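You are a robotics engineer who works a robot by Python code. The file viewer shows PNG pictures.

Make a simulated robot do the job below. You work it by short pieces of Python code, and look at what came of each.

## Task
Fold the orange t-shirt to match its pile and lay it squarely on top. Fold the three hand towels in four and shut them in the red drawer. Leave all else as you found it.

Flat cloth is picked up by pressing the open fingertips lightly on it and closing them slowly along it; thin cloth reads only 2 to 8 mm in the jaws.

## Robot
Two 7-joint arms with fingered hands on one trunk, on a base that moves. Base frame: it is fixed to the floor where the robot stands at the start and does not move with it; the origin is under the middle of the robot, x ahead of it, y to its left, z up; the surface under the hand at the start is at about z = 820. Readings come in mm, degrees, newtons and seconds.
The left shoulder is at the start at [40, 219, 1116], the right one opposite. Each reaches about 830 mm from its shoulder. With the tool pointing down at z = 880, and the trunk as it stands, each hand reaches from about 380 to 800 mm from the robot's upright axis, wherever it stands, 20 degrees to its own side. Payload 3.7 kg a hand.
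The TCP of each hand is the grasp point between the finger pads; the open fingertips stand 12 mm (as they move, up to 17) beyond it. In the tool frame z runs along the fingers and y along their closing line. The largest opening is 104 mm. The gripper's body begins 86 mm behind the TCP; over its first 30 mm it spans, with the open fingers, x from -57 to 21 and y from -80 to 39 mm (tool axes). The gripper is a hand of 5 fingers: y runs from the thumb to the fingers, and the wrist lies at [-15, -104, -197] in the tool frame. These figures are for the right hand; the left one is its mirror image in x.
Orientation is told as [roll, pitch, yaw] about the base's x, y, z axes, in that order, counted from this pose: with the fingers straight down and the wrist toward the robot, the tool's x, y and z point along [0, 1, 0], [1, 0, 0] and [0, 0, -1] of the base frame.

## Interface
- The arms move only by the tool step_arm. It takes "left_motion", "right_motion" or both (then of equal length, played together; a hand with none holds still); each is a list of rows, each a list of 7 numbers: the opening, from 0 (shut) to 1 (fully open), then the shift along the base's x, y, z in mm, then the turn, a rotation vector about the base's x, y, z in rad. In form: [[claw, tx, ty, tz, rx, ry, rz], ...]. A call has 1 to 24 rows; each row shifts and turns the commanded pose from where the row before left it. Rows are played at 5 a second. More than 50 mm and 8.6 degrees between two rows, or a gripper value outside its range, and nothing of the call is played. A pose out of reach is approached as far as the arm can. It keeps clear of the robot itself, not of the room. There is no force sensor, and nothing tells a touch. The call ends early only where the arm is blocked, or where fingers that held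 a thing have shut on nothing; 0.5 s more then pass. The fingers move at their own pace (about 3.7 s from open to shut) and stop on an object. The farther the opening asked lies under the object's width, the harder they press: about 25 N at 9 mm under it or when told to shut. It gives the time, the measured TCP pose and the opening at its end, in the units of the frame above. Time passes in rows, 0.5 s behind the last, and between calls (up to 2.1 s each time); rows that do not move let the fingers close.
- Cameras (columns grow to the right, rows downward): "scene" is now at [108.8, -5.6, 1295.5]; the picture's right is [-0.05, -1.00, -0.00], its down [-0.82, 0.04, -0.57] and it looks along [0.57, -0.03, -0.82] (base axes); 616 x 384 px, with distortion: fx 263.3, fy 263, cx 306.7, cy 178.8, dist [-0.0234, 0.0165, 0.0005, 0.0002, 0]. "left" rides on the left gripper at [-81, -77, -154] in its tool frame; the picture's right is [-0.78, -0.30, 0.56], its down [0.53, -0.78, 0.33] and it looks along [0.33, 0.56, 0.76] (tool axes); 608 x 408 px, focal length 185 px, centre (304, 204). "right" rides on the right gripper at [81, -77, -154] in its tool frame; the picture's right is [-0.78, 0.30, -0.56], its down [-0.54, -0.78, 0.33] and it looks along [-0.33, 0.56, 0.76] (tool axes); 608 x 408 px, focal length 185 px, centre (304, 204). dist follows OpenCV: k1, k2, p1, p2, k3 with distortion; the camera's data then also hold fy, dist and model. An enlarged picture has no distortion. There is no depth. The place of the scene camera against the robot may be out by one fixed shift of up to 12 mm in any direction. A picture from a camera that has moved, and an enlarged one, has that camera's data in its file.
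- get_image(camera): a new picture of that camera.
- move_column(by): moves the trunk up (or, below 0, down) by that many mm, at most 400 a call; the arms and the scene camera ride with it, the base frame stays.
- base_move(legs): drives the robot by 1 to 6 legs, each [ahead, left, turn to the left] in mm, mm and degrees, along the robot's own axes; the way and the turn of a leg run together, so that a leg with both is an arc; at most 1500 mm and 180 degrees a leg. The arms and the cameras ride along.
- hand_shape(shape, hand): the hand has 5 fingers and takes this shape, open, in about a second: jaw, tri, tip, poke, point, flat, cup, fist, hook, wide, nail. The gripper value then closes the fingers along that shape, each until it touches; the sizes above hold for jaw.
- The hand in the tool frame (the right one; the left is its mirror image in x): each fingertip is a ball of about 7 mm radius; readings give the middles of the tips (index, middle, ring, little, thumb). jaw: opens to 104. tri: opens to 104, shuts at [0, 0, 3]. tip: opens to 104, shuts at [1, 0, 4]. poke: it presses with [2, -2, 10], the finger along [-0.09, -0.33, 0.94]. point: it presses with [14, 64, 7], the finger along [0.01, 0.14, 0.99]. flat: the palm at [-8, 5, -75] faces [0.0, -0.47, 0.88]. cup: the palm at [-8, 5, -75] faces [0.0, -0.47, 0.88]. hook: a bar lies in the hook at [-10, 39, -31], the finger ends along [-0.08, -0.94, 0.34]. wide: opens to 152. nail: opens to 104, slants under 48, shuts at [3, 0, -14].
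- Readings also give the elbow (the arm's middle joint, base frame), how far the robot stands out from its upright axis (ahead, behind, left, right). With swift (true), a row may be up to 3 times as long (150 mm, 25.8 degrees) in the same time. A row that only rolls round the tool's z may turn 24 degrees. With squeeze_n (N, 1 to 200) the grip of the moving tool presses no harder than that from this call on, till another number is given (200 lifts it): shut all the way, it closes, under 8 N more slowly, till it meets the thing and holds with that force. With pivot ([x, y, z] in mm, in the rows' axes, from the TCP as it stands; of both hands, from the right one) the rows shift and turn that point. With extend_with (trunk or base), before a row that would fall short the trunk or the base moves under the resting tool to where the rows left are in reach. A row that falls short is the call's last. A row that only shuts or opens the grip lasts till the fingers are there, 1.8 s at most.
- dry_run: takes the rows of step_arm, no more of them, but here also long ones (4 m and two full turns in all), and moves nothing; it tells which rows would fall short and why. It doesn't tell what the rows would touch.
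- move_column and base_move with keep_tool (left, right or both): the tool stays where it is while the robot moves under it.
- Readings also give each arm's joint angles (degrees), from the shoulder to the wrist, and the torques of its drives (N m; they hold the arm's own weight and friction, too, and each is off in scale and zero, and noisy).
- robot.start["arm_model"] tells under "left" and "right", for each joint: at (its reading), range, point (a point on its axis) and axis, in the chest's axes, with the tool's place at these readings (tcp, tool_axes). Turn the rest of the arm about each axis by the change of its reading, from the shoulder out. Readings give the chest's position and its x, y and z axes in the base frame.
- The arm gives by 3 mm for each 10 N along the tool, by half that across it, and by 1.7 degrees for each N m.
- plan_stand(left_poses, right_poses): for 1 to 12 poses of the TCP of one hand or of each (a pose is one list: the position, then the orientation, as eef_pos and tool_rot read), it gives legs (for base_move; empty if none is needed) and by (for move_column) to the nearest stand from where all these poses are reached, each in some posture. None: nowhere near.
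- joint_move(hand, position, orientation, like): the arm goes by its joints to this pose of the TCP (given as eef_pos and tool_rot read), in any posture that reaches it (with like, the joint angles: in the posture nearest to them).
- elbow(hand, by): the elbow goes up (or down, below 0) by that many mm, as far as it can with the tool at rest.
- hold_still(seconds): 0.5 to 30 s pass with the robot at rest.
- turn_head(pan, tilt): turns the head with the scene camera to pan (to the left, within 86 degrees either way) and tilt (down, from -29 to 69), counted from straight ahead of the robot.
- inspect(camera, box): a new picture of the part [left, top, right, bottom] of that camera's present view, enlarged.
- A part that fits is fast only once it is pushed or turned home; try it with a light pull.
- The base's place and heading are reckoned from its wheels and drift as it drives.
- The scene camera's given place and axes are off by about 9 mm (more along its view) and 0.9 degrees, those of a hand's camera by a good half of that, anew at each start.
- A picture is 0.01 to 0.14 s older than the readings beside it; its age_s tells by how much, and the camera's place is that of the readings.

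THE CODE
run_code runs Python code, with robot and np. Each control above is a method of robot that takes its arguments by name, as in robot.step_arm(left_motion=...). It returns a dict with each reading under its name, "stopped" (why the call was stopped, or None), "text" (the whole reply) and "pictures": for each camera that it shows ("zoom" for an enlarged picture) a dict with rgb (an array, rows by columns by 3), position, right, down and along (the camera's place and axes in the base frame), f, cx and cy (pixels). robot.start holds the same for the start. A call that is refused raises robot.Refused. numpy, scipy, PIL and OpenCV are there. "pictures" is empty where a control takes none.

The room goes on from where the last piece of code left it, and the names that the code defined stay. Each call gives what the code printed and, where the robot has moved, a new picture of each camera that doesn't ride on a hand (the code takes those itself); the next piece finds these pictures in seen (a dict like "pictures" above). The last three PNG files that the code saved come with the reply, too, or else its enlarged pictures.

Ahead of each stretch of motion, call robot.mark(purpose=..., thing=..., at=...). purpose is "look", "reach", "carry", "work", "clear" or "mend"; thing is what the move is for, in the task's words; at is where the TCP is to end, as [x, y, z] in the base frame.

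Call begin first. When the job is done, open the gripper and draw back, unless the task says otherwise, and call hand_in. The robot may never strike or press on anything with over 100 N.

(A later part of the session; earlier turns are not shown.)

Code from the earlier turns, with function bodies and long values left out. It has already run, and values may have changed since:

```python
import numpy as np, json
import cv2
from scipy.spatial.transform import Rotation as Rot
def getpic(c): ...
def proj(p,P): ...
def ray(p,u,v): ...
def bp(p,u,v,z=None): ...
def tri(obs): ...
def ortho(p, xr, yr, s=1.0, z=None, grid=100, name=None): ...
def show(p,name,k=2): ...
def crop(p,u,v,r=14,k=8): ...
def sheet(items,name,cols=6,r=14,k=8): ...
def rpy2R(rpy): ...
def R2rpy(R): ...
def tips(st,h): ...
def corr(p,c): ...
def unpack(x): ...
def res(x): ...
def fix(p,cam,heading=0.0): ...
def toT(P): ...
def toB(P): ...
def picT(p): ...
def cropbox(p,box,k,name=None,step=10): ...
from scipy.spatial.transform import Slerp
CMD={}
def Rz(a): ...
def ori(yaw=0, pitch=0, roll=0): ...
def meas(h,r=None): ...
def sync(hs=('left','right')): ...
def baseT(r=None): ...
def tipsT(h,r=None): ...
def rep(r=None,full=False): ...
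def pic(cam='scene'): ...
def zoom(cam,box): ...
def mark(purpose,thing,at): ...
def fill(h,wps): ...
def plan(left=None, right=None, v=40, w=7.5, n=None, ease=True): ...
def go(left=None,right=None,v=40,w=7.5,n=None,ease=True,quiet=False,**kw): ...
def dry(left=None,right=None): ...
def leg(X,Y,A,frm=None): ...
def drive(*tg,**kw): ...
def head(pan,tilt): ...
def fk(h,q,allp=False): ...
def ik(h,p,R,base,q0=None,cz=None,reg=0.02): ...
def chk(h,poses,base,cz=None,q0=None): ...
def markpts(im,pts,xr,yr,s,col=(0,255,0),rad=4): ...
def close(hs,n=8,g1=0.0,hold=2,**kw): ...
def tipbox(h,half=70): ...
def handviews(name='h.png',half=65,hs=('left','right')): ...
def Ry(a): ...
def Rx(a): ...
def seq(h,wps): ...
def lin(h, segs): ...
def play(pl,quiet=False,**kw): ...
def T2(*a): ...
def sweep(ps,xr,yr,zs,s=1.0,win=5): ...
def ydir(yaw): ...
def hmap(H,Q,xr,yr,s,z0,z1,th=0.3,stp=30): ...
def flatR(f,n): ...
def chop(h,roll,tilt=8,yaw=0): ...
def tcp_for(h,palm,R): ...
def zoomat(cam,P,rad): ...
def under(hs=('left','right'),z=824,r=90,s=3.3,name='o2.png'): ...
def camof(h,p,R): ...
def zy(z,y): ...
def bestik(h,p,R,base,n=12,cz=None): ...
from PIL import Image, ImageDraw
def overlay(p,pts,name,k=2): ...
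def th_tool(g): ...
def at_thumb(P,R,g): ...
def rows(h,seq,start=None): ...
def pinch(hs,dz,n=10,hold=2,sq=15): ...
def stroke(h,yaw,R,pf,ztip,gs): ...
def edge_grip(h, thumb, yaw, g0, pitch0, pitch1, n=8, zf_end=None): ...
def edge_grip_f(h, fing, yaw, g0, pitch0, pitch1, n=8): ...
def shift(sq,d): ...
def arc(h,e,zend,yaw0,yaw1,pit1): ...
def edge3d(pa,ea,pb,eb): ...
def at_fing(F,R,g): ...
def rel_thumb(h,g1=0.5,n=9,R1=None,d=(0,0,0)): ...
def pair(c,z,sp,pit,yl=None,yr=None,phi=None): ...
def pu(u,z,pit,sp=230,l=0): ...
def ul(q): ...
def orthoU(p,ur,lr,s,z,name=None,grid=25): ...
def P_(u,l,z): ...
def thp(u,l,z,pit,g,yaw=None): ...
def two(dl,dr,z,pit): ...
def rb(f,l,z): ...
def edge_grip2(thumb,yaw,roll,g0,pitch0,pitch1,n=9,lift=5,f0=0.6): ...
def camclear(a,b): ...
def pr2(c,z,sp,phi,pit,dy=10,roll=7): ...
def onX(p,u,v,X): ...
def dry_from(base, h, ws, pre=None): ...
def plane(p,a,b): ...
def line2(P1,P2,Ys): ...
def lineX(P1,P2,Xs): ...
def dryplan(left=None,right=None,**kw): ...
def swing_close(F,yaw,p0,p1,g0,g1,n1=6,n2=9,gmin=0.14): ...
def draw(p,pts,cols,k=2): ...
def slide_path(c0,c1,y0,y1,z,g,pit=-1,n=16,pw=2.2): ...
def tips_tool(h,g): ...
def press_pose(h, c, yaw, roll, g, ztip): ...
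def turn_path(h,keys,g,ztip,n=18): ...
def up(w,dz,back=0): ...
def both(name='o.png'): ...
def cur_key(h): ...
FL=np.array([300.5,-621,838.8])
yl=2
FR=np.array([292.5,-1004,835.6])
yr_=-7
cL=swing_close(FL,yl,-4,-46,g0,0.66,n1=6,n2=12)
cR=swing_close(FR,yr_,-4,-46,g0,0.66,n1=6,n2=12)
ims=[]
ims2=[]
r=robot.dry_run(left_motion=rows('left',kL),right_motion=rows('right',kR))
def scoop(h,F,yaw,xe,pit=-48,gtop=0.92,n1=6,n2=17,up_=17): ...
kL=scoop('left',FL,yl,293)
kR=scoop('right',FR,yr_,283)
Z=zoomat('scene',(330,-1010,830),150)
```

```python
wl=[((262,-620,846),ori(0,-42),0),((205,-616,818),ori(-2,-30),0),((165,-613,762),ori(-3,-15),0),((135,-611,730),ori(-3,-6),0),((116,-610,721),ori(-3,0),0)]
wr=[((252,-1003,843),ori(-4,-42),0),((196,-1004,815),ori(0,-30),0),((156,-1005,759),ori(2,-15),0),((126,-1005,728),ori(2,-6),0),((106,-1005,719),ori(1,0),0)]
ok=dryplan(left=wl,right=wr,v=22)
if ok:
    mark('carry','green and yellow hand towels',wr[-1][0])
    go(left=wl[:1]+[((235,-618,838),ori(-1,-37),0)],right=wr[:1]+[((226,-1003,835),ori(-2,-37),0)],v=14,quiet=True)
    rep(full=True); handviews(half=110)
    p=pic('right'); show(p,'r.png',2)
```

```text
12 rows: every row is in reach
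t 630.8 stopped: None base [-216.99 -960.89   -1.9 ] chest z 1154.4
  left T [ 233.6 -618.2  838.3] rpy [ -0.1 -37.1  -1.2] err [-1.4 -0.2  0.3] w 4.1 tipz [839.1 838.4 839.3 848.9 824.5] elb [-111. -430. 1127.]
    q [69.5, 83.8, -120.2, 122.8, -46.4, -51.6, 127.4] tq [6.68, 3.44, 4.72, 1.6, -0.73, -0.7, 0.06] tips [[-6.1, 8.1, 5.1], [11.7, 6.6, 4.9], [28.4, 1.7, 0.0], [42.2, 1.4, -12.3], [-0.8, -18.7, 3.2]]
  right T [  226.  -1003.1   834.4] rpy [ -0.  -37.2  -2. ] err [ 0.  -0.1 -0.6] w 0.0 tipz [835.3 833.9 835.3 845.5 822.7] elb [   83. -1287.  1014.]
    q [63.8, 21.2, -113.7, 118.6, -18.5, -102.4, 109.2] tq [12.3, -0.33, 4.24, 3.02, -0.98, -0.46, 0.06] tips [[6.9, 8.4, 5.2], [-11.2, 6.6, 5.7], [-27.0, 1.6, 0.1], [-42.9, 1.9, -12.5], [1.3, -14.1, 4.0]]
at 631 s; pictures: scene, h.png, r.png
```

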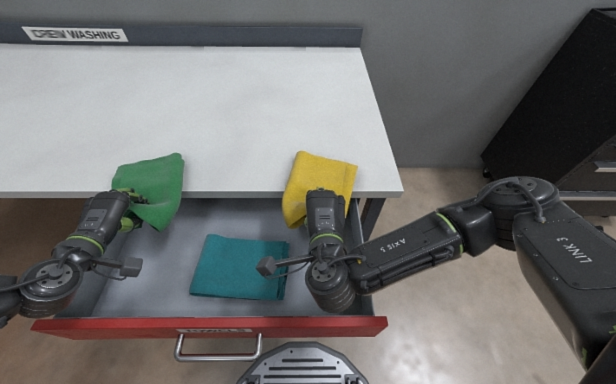

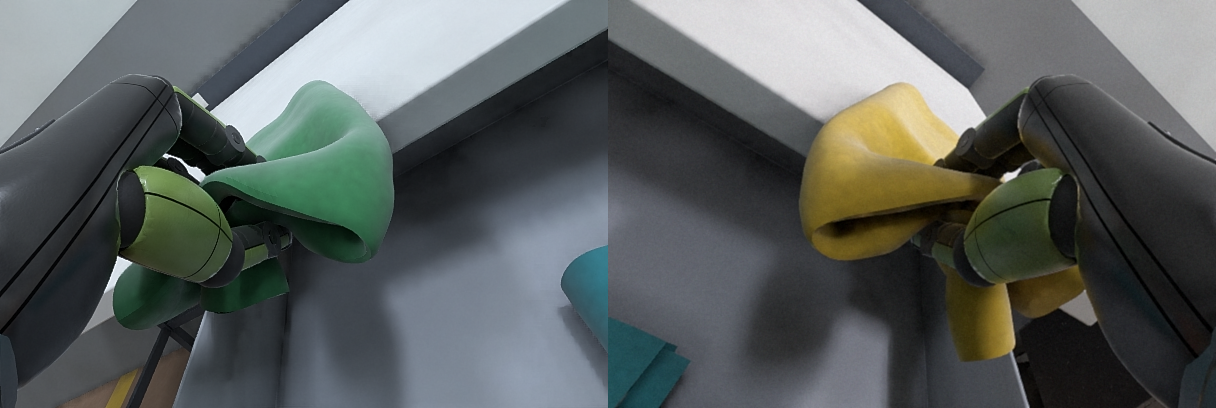

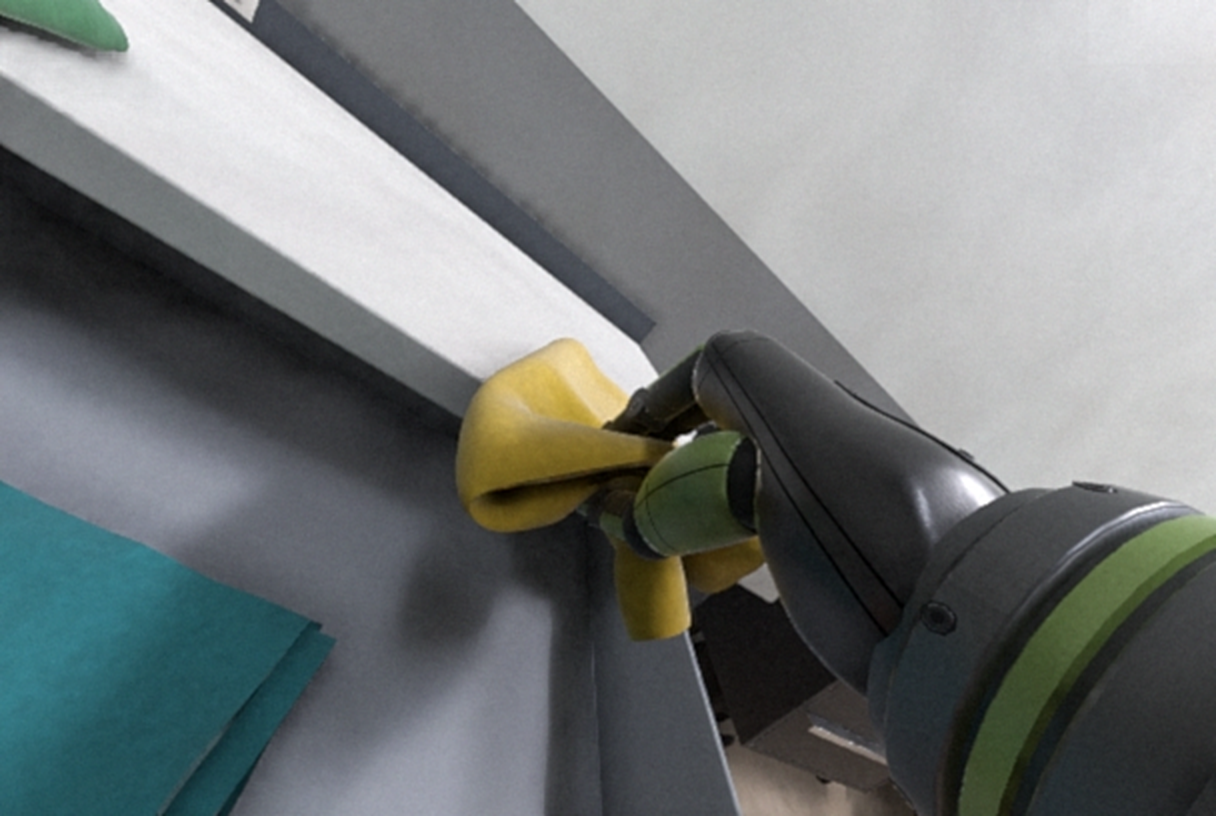

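```python
wl=[((200,-615,812),ori(-2,-27),0),((172,-613,765),ori(-3,-14),0),((150,-612,742),ori(-3,-6),0)]
wr=[((191,-1004,809),ori(0,-27),0),((163,-1005,762),ori(2,-14),0),((141,-1005,739),ori(2,-6),0)]
go(left=wl,right=wr,v=16)
Z=zoomat('scene',(220,-610,740),170); show(Z,'z1.png',2)
Z=zoomat('scene',(220,-1010,740),170); show(Z,'z2.png',2)
handviews(half=130)
```

```text
t 633.9 stopped: None base [-216.99 -960.89   -1.9 ] chest z 1154.6
  left T [ 148.8 -611.8  742.4] rpy [-0.1 -6.3 -2.8] err [-1.2  0.2  0.4] w 2.6 tipz [738.  739.1 742.7 754.7 735.9] elb [-116. -430. 1129.]
  right T [  140.5 -1005.6   738.7] rpy [ 0.  -6.1  1.8] err [-0.5 -0.6 -0.3] w 0.0 tipz [733.6 734.3 738.4 751.3 733.2] elb [   65. -1306.   998.]
at 634 s; pictures: scene, z1.png, z2.png, h.png
```

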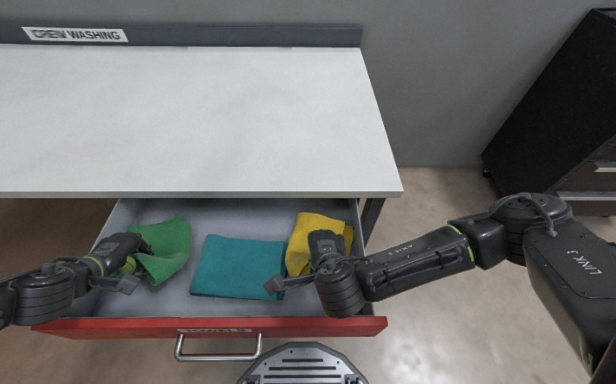

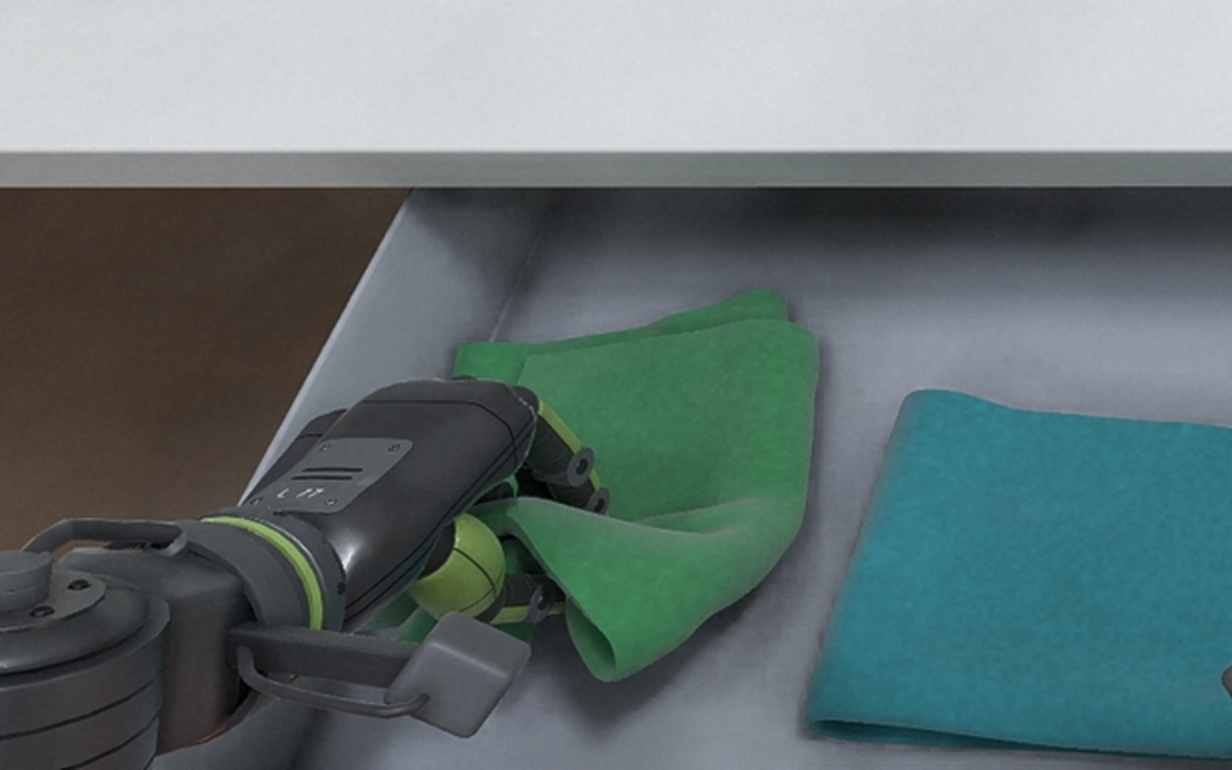

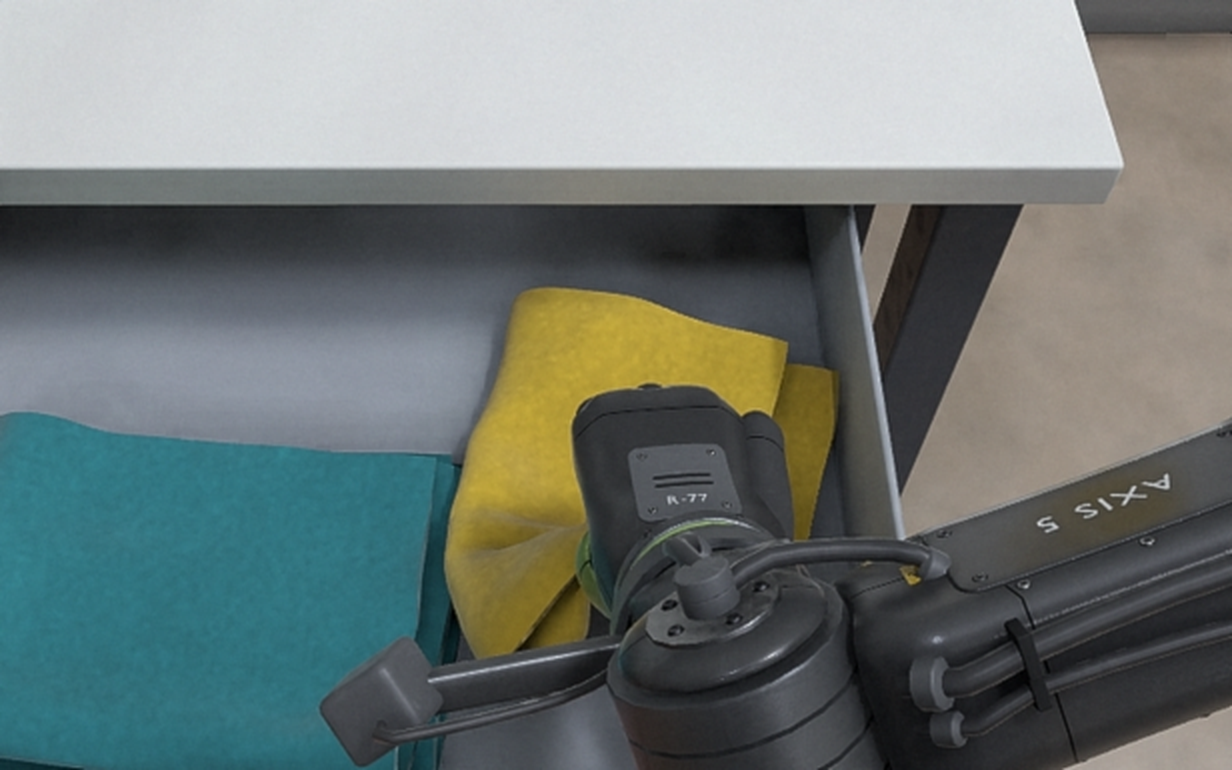

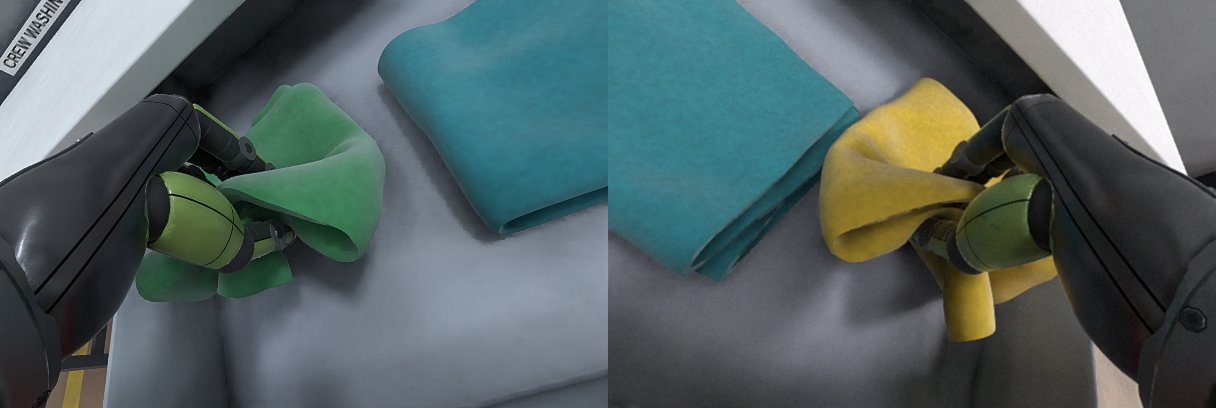

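```python
Z=zoomat('scene',(170,-800,700),330)
ortho(Z,(-20,350),(-1150,-470),1.8,z=698,grid=50,name='o.png')
```

```text
at 634 s; pictures: o.png
```

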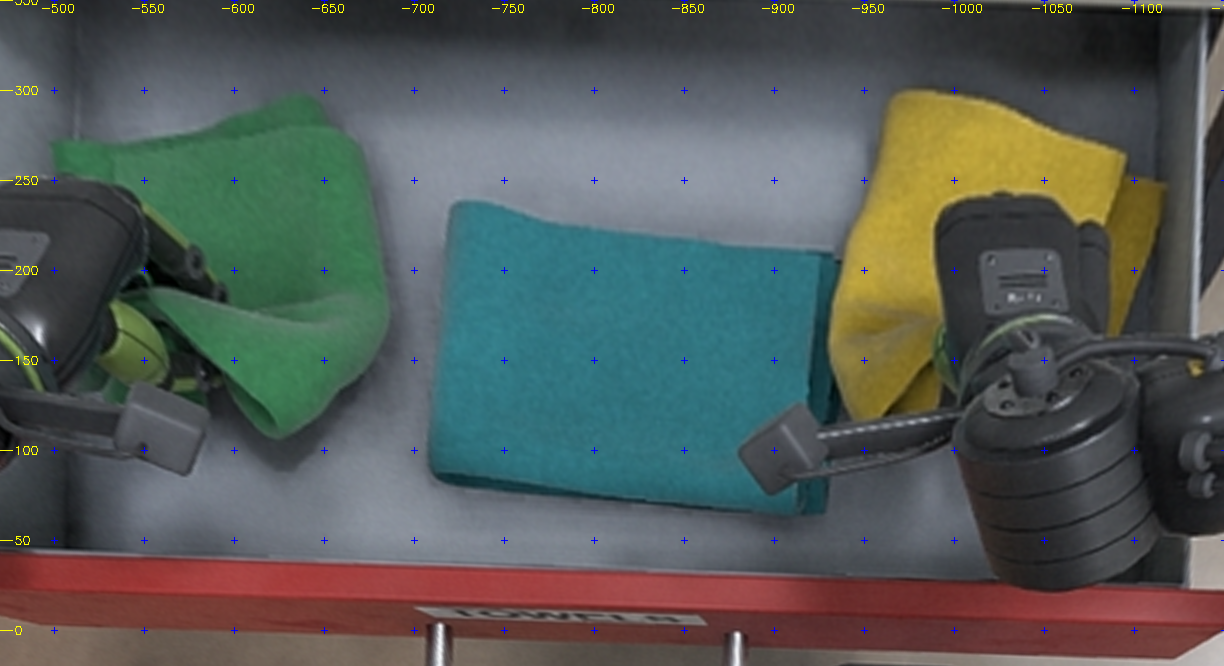

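```python
wl=[((134,-622,728),ori(-8,-4),0),((118,-628,719),ori(-10,-3),0)]
wr=[((124,-1009,726),ori(4,-4),0),((108,-1012,717),ori(5,-3),0)]
go(left=wl,right=wr,v=11)
Z=zoomat('scene',(170,-800,700),330)
ortho(Z,(-20,350),(-1150,-470),1.8,z=698,grid=50,name='o.png')
handviews(half=150)
```

```text
t 635.6 stopped: None base [-216.99 -960.89   -1.9 ] chest z 1154.8
  left T [ 116.7 -628.2  719.8] rpy [ -0.2  -3.2 -10.1] err [-1.3 -0.2  0.8] w 2.5 tipz [715.  715.8 720.  732.  714.3] elb [-114. -430. 1124.]
  right T [  107.5 -1012.8   716.6] rpy [ 0.  -3.2  4.9] err [-0.5 -0.8 -0.4] w 0.0 tipz [711.2 711.9 716.4 729.2 712.9] elb [   56. -1313.   990.]
at 636 s; pictures: scene, o.png, h.png
```

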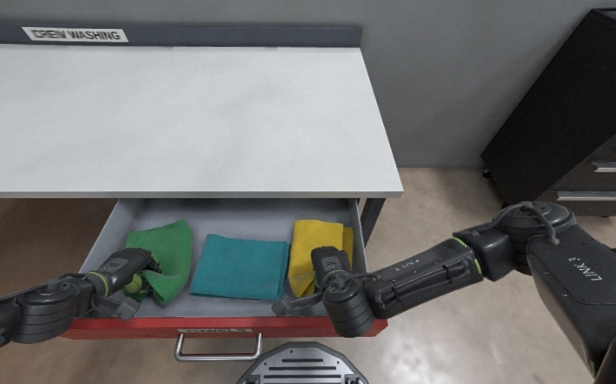

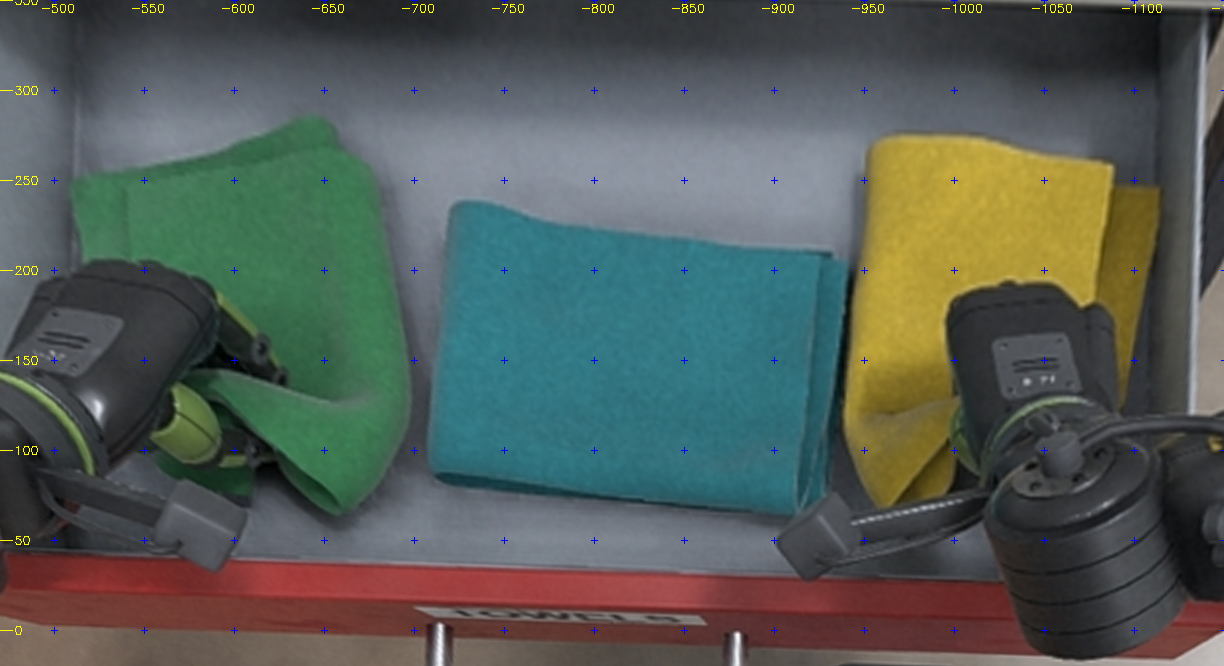

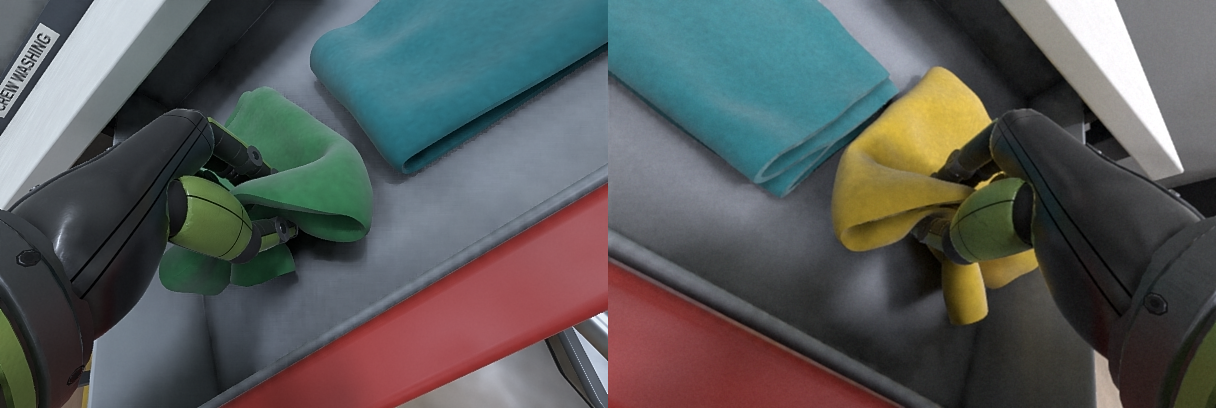

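```python
def rel_f(h,yaw,g1=0.62,n=11,p1=-1,dz=2):
    p,R,g=CMD[h]; F0=p+R@np.array([0,9,4.]); out=[]
    for f_ in np.linspace(0,1,n+1)[1:]:
        g=0.08+(g1-0.08)*f_; Ri=ori(yaw,-3+(p1+3)*f_)
        out.append((at_fing(F0+[2*f_,0,dz*f_],Ri,g),Ri,g))
    return out
oL=rel_f('left',-9); oR=rel_f('right',4)
print(oL[-1][0],oR[-1][0])
mark('clear','green and yellow hand towels',oR[-1][0])
play({'left':oL,'right':oR})
Z=zoomat('scene',(170,-800,700),330)
ortho(Z,(-20,350),(-1150,-470),1.8,z=698,grid=50,name='o.png')
handviews(half=130)
```

```text
[  89.25 -623.29  720.77] [   78.96 -1014.01   718.77]
t 638.9 stopped: None base [-216.99 -960.89   -1.9 ] chest z 1154.8
  left T [  88.2 -623.8  721.6] rpy [-0.1 -1.2 -9.2] err [-1.1 -0.5  0.8] w 63.4 tipz [719.  717.9 722.1 734.5 717.8] elb [-131. -427. 1131.]
  right T [   78.6 -1014.6   717.5] rpy [-0.  -1.1  3.9] err [-0.4 -0.6 -1.3] w 62.2 tipz [714.4 714.2 718.5 730.  713.5] elb [   47. -1314.   980.]
at 639 s; pictures: scene, o.png, h.png
```

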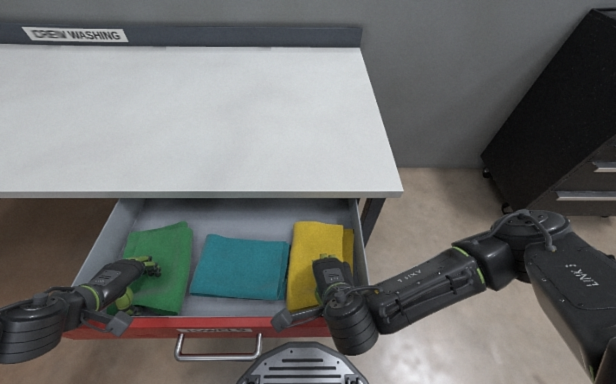

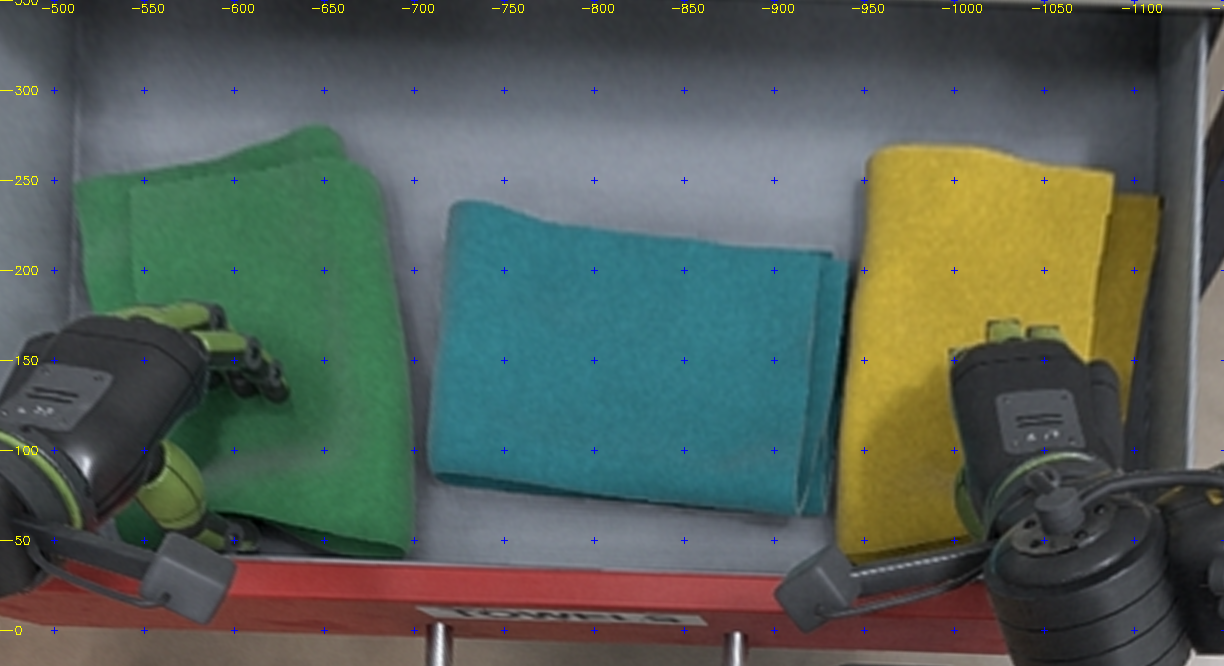

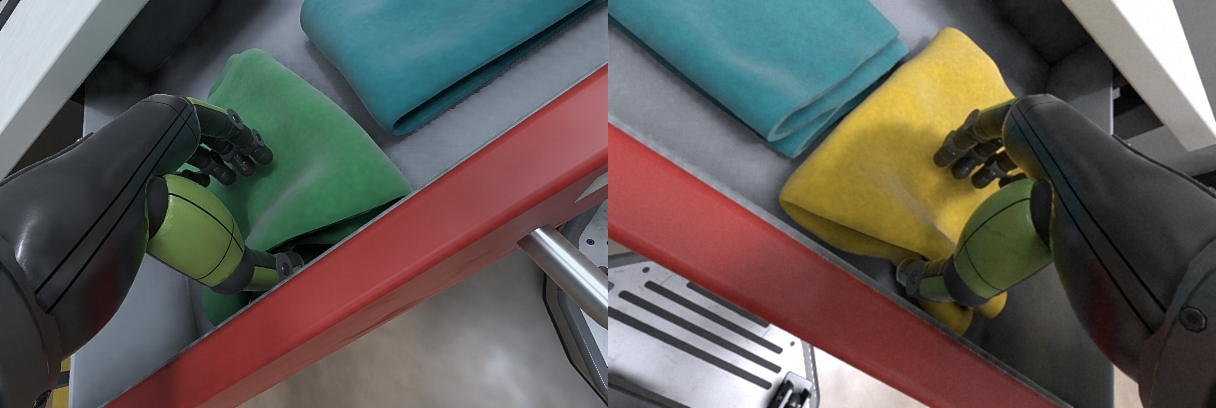

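```python
ims=[]
for h in ('left','right'):
    Zc=zoomat(h,tipsT(h)[4]+[15,0,5],55); ims.append(Zc['rgb'])
Image.fromarray(np.hstack(ims)).resize((1824,612)).save('h.png')
Z=zoomat('scene',(70,-620,720),90); show(Z,'z1.png',2)
print(tipsT('left'),tipsT('right'))
```

```text
[[ 125.61 -635.65  719.02]
 [ 128.8  -619.25  717.9 ]
 [ 132.72 -603.27  722.1 ]
 [ 135.38 -588.99  734.49]
 [  48.48 -617.18  717.76]] [[  116.74 -1005.61   714.44]
 [  118.67 -1023.62   714.16]
 [  120.94 -1040.4    718.48]
 [  122.63 -1053.82   729.99]
 [   39.38 -1017.6    713.54]]
at 639 s; pictures: h.png, z1.png
```

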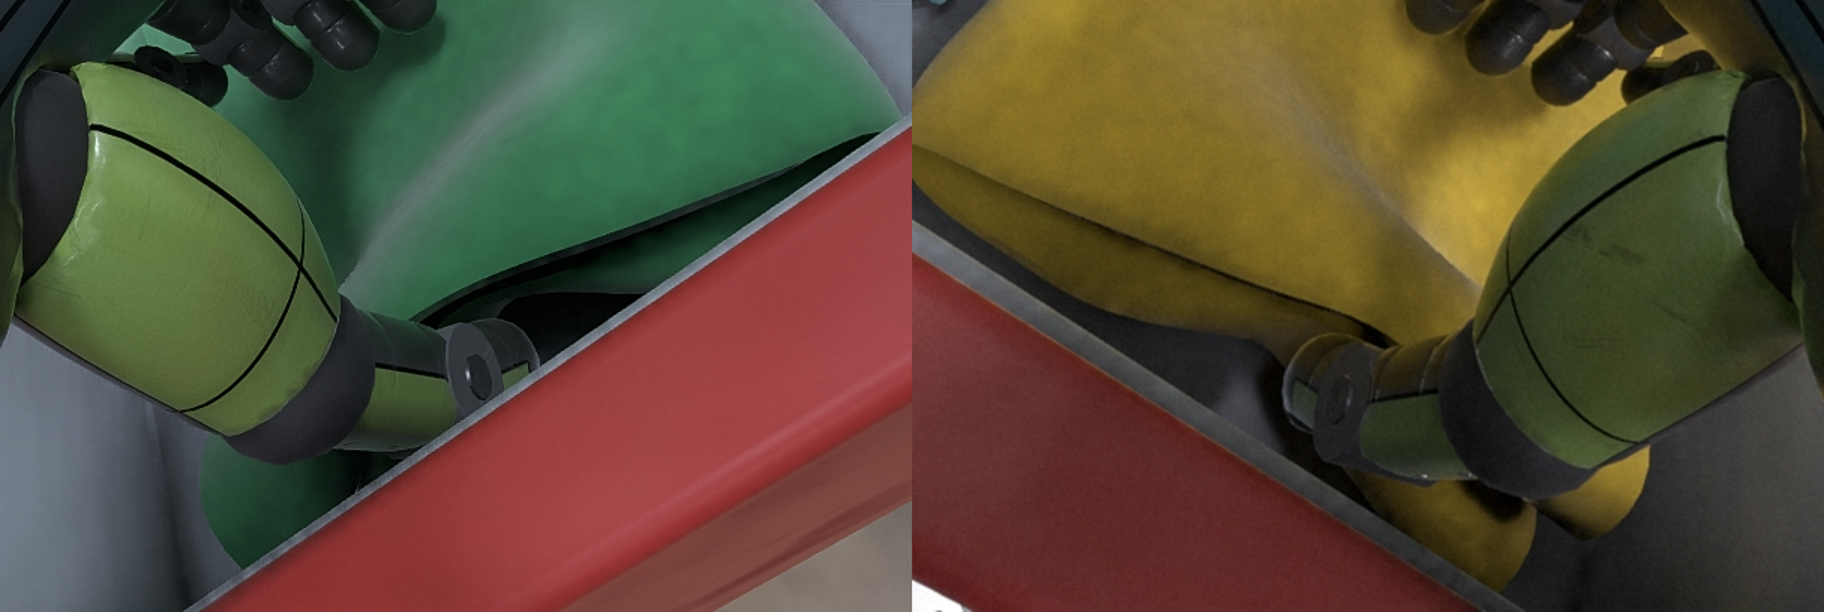

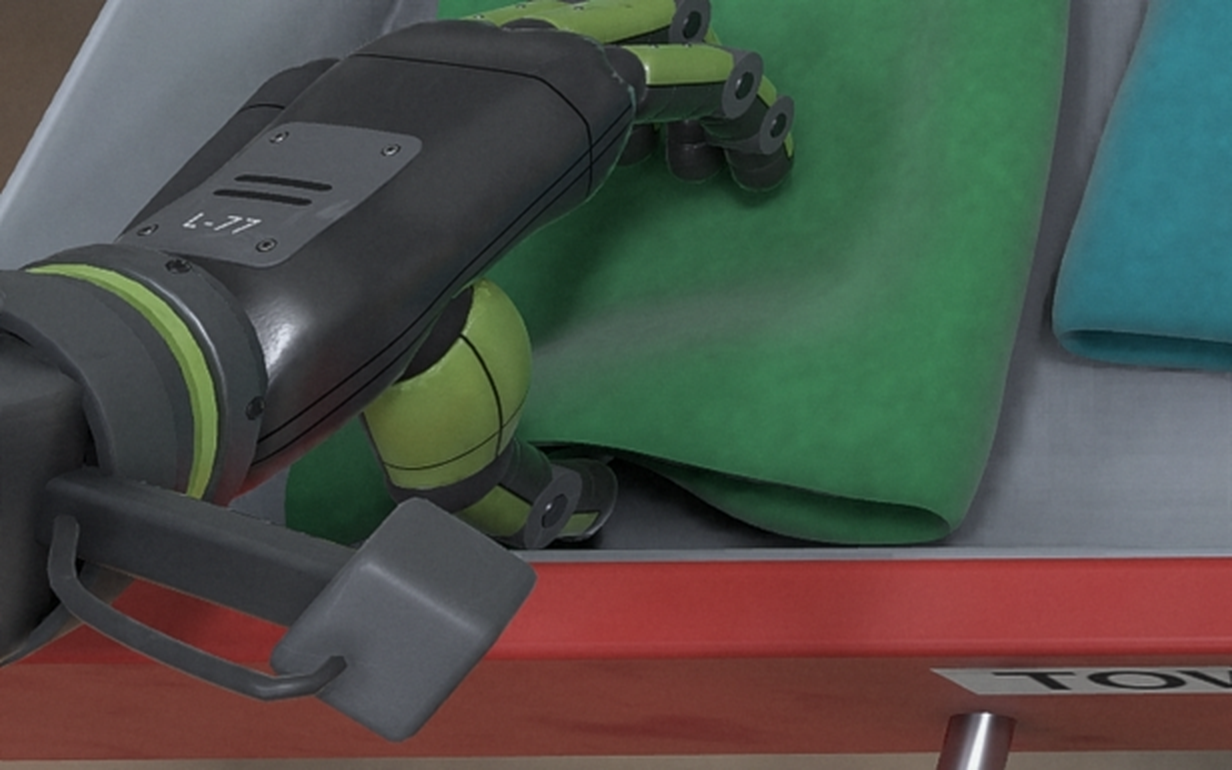

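```python
pl_=CMD['left'][0]; pr_=CMD['right'][0]
wl=[(pl_+[-3,0,30],ori(-9,-1),0.66),(pl_+[-8,-4,85],ori(-9,-5),0.6),((66,-650,850),ori(-14,-20),0.45)]
wr=[(pr_+[-3,0,30],ori(4,-1),0.66),(pr_+[-6,-4,85],ori(4,-5),0.62),((90,-1070,870),ori(8,-12),0.6)]
if dryplan(left=wl,right=wr,v=22):
    mark('clear','green and yellow hand towels',wr[-1][0])
    go(left=wl,right=wr,v=22)
Z=zoomat('scene',(170,-800,700),330)
ortho(Z,(-20,350),(-1150,-470),1.8,z=698,grid=50,name='o.png')
p=pic('left'); show(p,'l.png',2); p=pic('right'); show(p,'r.png',2)
```

```text
9 rows: left hand would fall short: row 9 (row 9: joint 4 at its end (1 is at the shoulder); short by 6.0 mm and 1.0 degrees; the last pose is in reach with the trunk moved by 50.0 mm; with extend_with the robot looks for a place from which the rows are in reach)
at 639 s; pictures: scene, o.png, l.png, r.png
```

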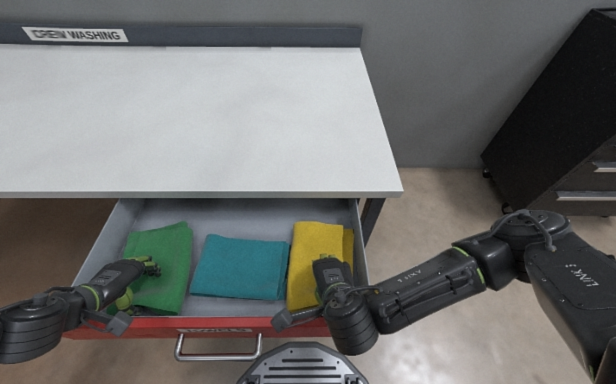

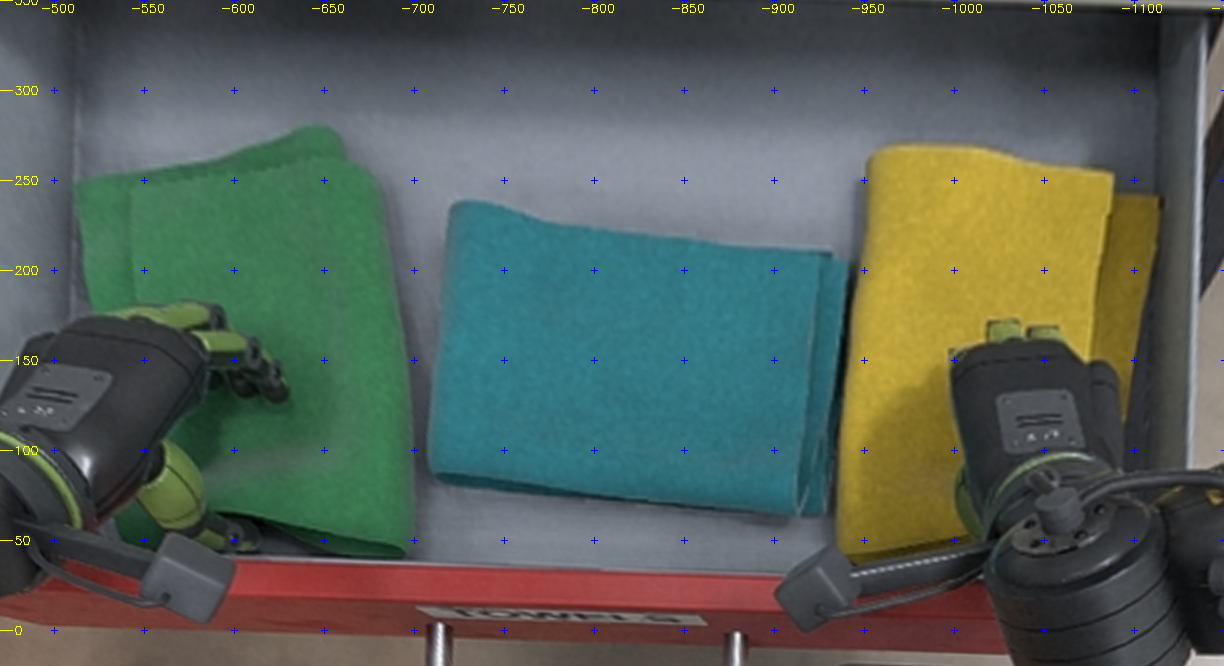

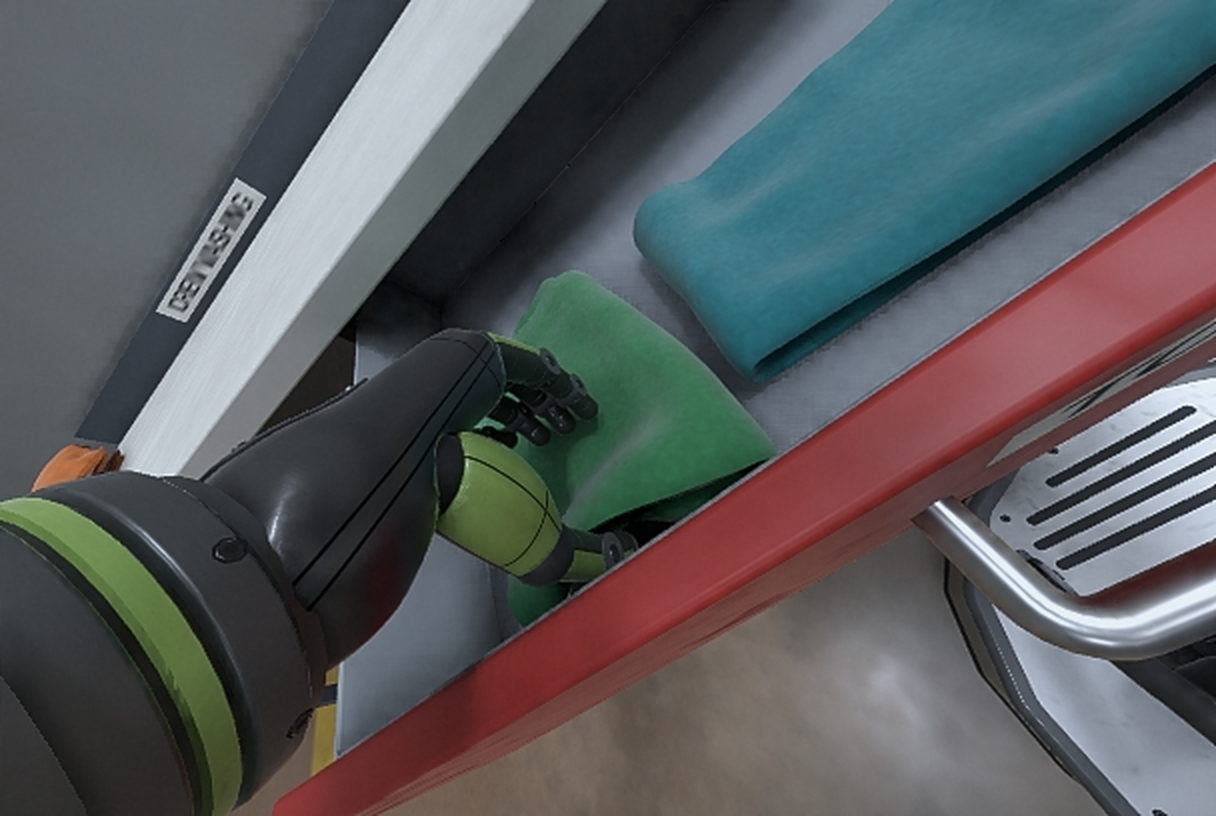

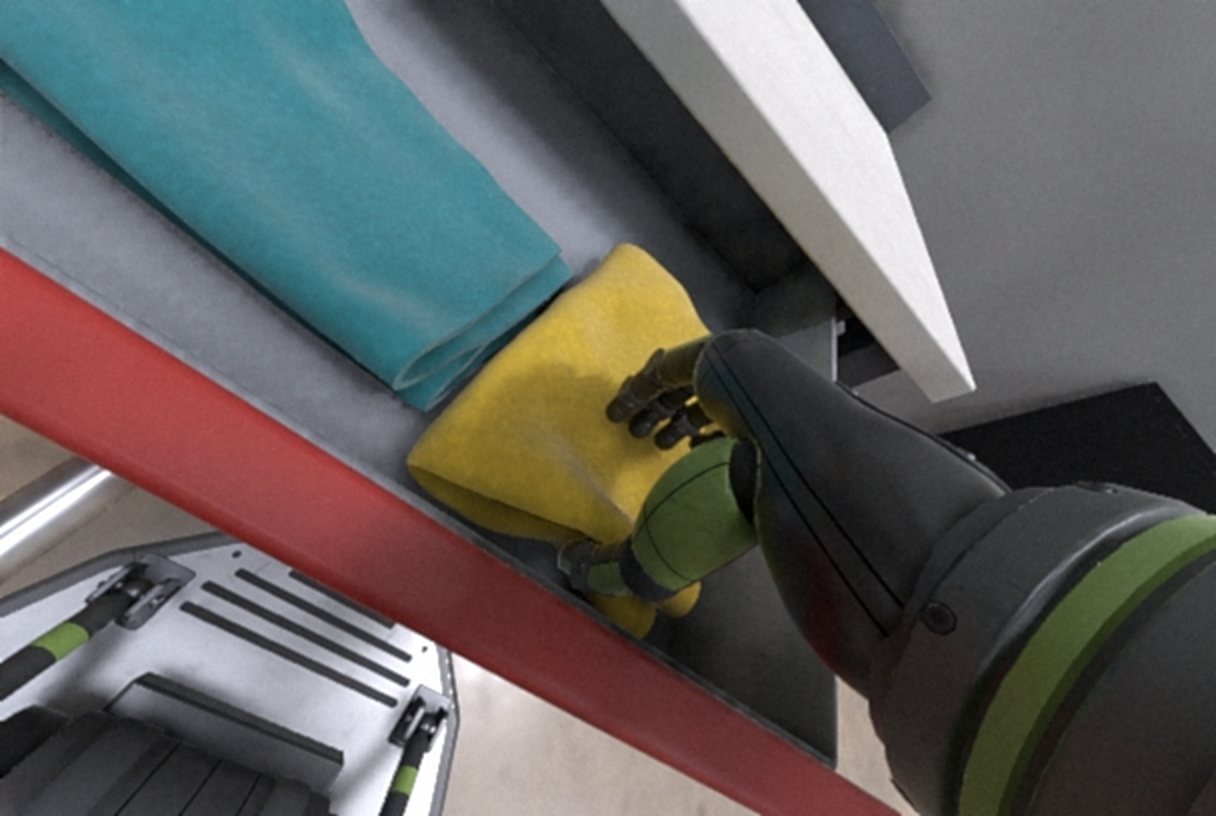

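```python
wl=[(pl_+[-3,0,30],ori(-9,-1),0.66),(pl_+[-6,-2,78],ori(-12,-7),0.6),((88,-645,828),ori(-24,-24),0.45)]
if dryplan(left=wl,right=wr,v=22):
    mark('clear','green and yellow hand towels',wr[-1][0])
    go(left=wl,right=wr,v=22)
Z=zoomat('scene',(170,-800,700),330)
ortho(Z,(-20,350),(-1150,-470),1.8,z=698,grid=50,name='o.png')
p=pic('left'); show(p,'l.png',2); p=pic('right'); show(p,'r.png',2)
```

```text
9 rows: right hand would fall short: row 6, 7, 8, 9 (row 6: joint 4 at its end (1 is at the shoulder); short by 6.0 mm and 1.0 degrees; the last pose is in reach with the trunk moved by -300.0 mm; with extend_with the robot looks for a place from which the rows are in reach)
at 639 s; pictures: scene, o.png, l.png, r.png
```

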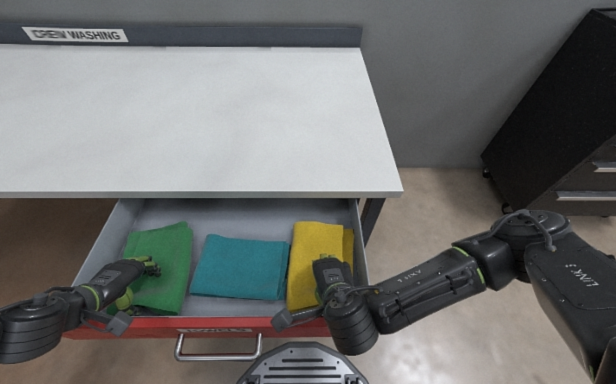

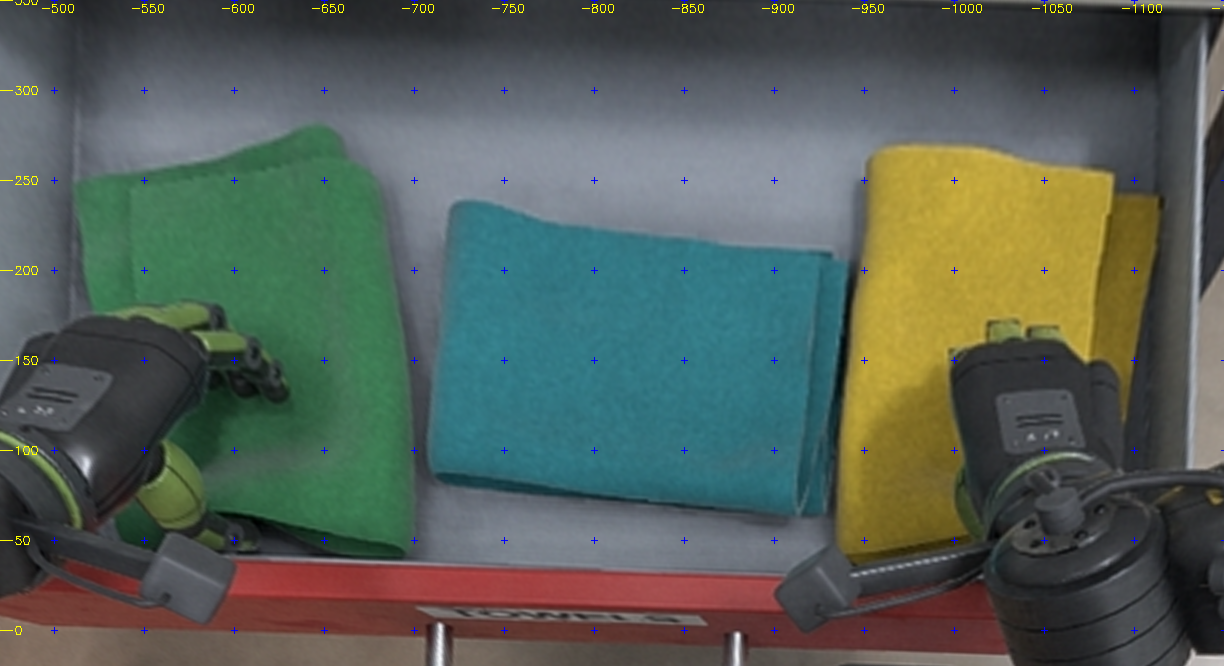

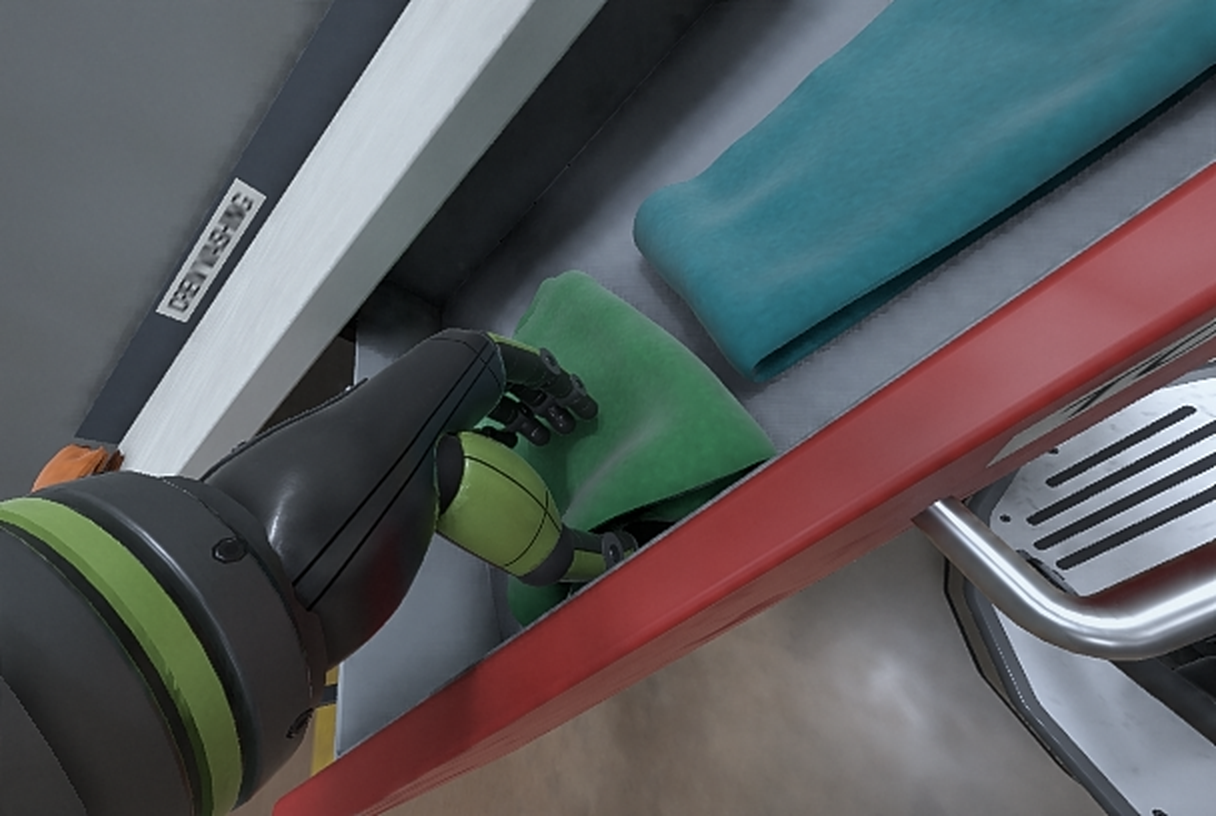

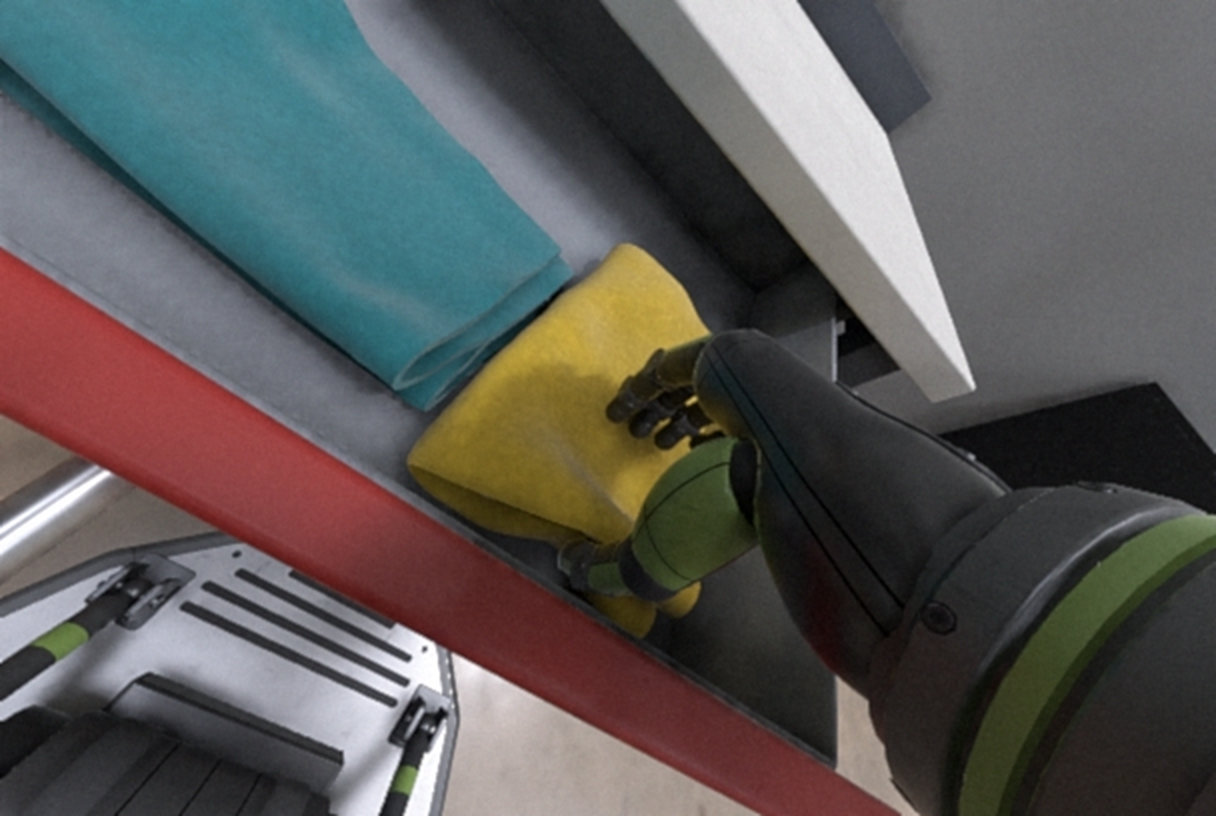

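```python
wr=[(pr_+[-3,0,30],ori(4,-1),0.66),(pr_+[4,-4,76],ori(4,0),0.62),((165,-1075,860),ori(6,-4),0.6)]
if dryplan(left=wl,right=wr,v=22):
    mark('clear','green and yellow hand towels',wr[-1][0])
    go(left=wl,right=wr,v=22)
    Z=zoomat('scene',(170,-800,700),330)
    ortho(Z,(-20,350),(-1150,-470),1.8,z=698,grid=50,name='o.png')
    p=pic('left'); show(p,'l.png',2); p=pic('right'); show(p,'r.png',2)
```

```text
11 rows: every row is in reach
t 641.6 stopped: None base [-216.99 -960.89   -1.9 ] chest z 1154.1
  left T [  87.3 -645.8  828.7] rpy [ -0.1 -24.  -24.1] err [-0.7 -0.8  0.7] w 47.0 tipz [837.8 837.8 841.2 852.4 813.2] elb [-292. -452. 1121.]
  right T [  165.4 -1075.6   859.7] rpy [-0.1 -3.9  5.9] err [ 0.4 -0.6 -0.3] w 62.4 tipz [858.5 858.3 863.4 874.6 854.7] elb [   44. -1394.  1086.]
at 642 s; pictures: scene, o.png, l.png, r.png
```

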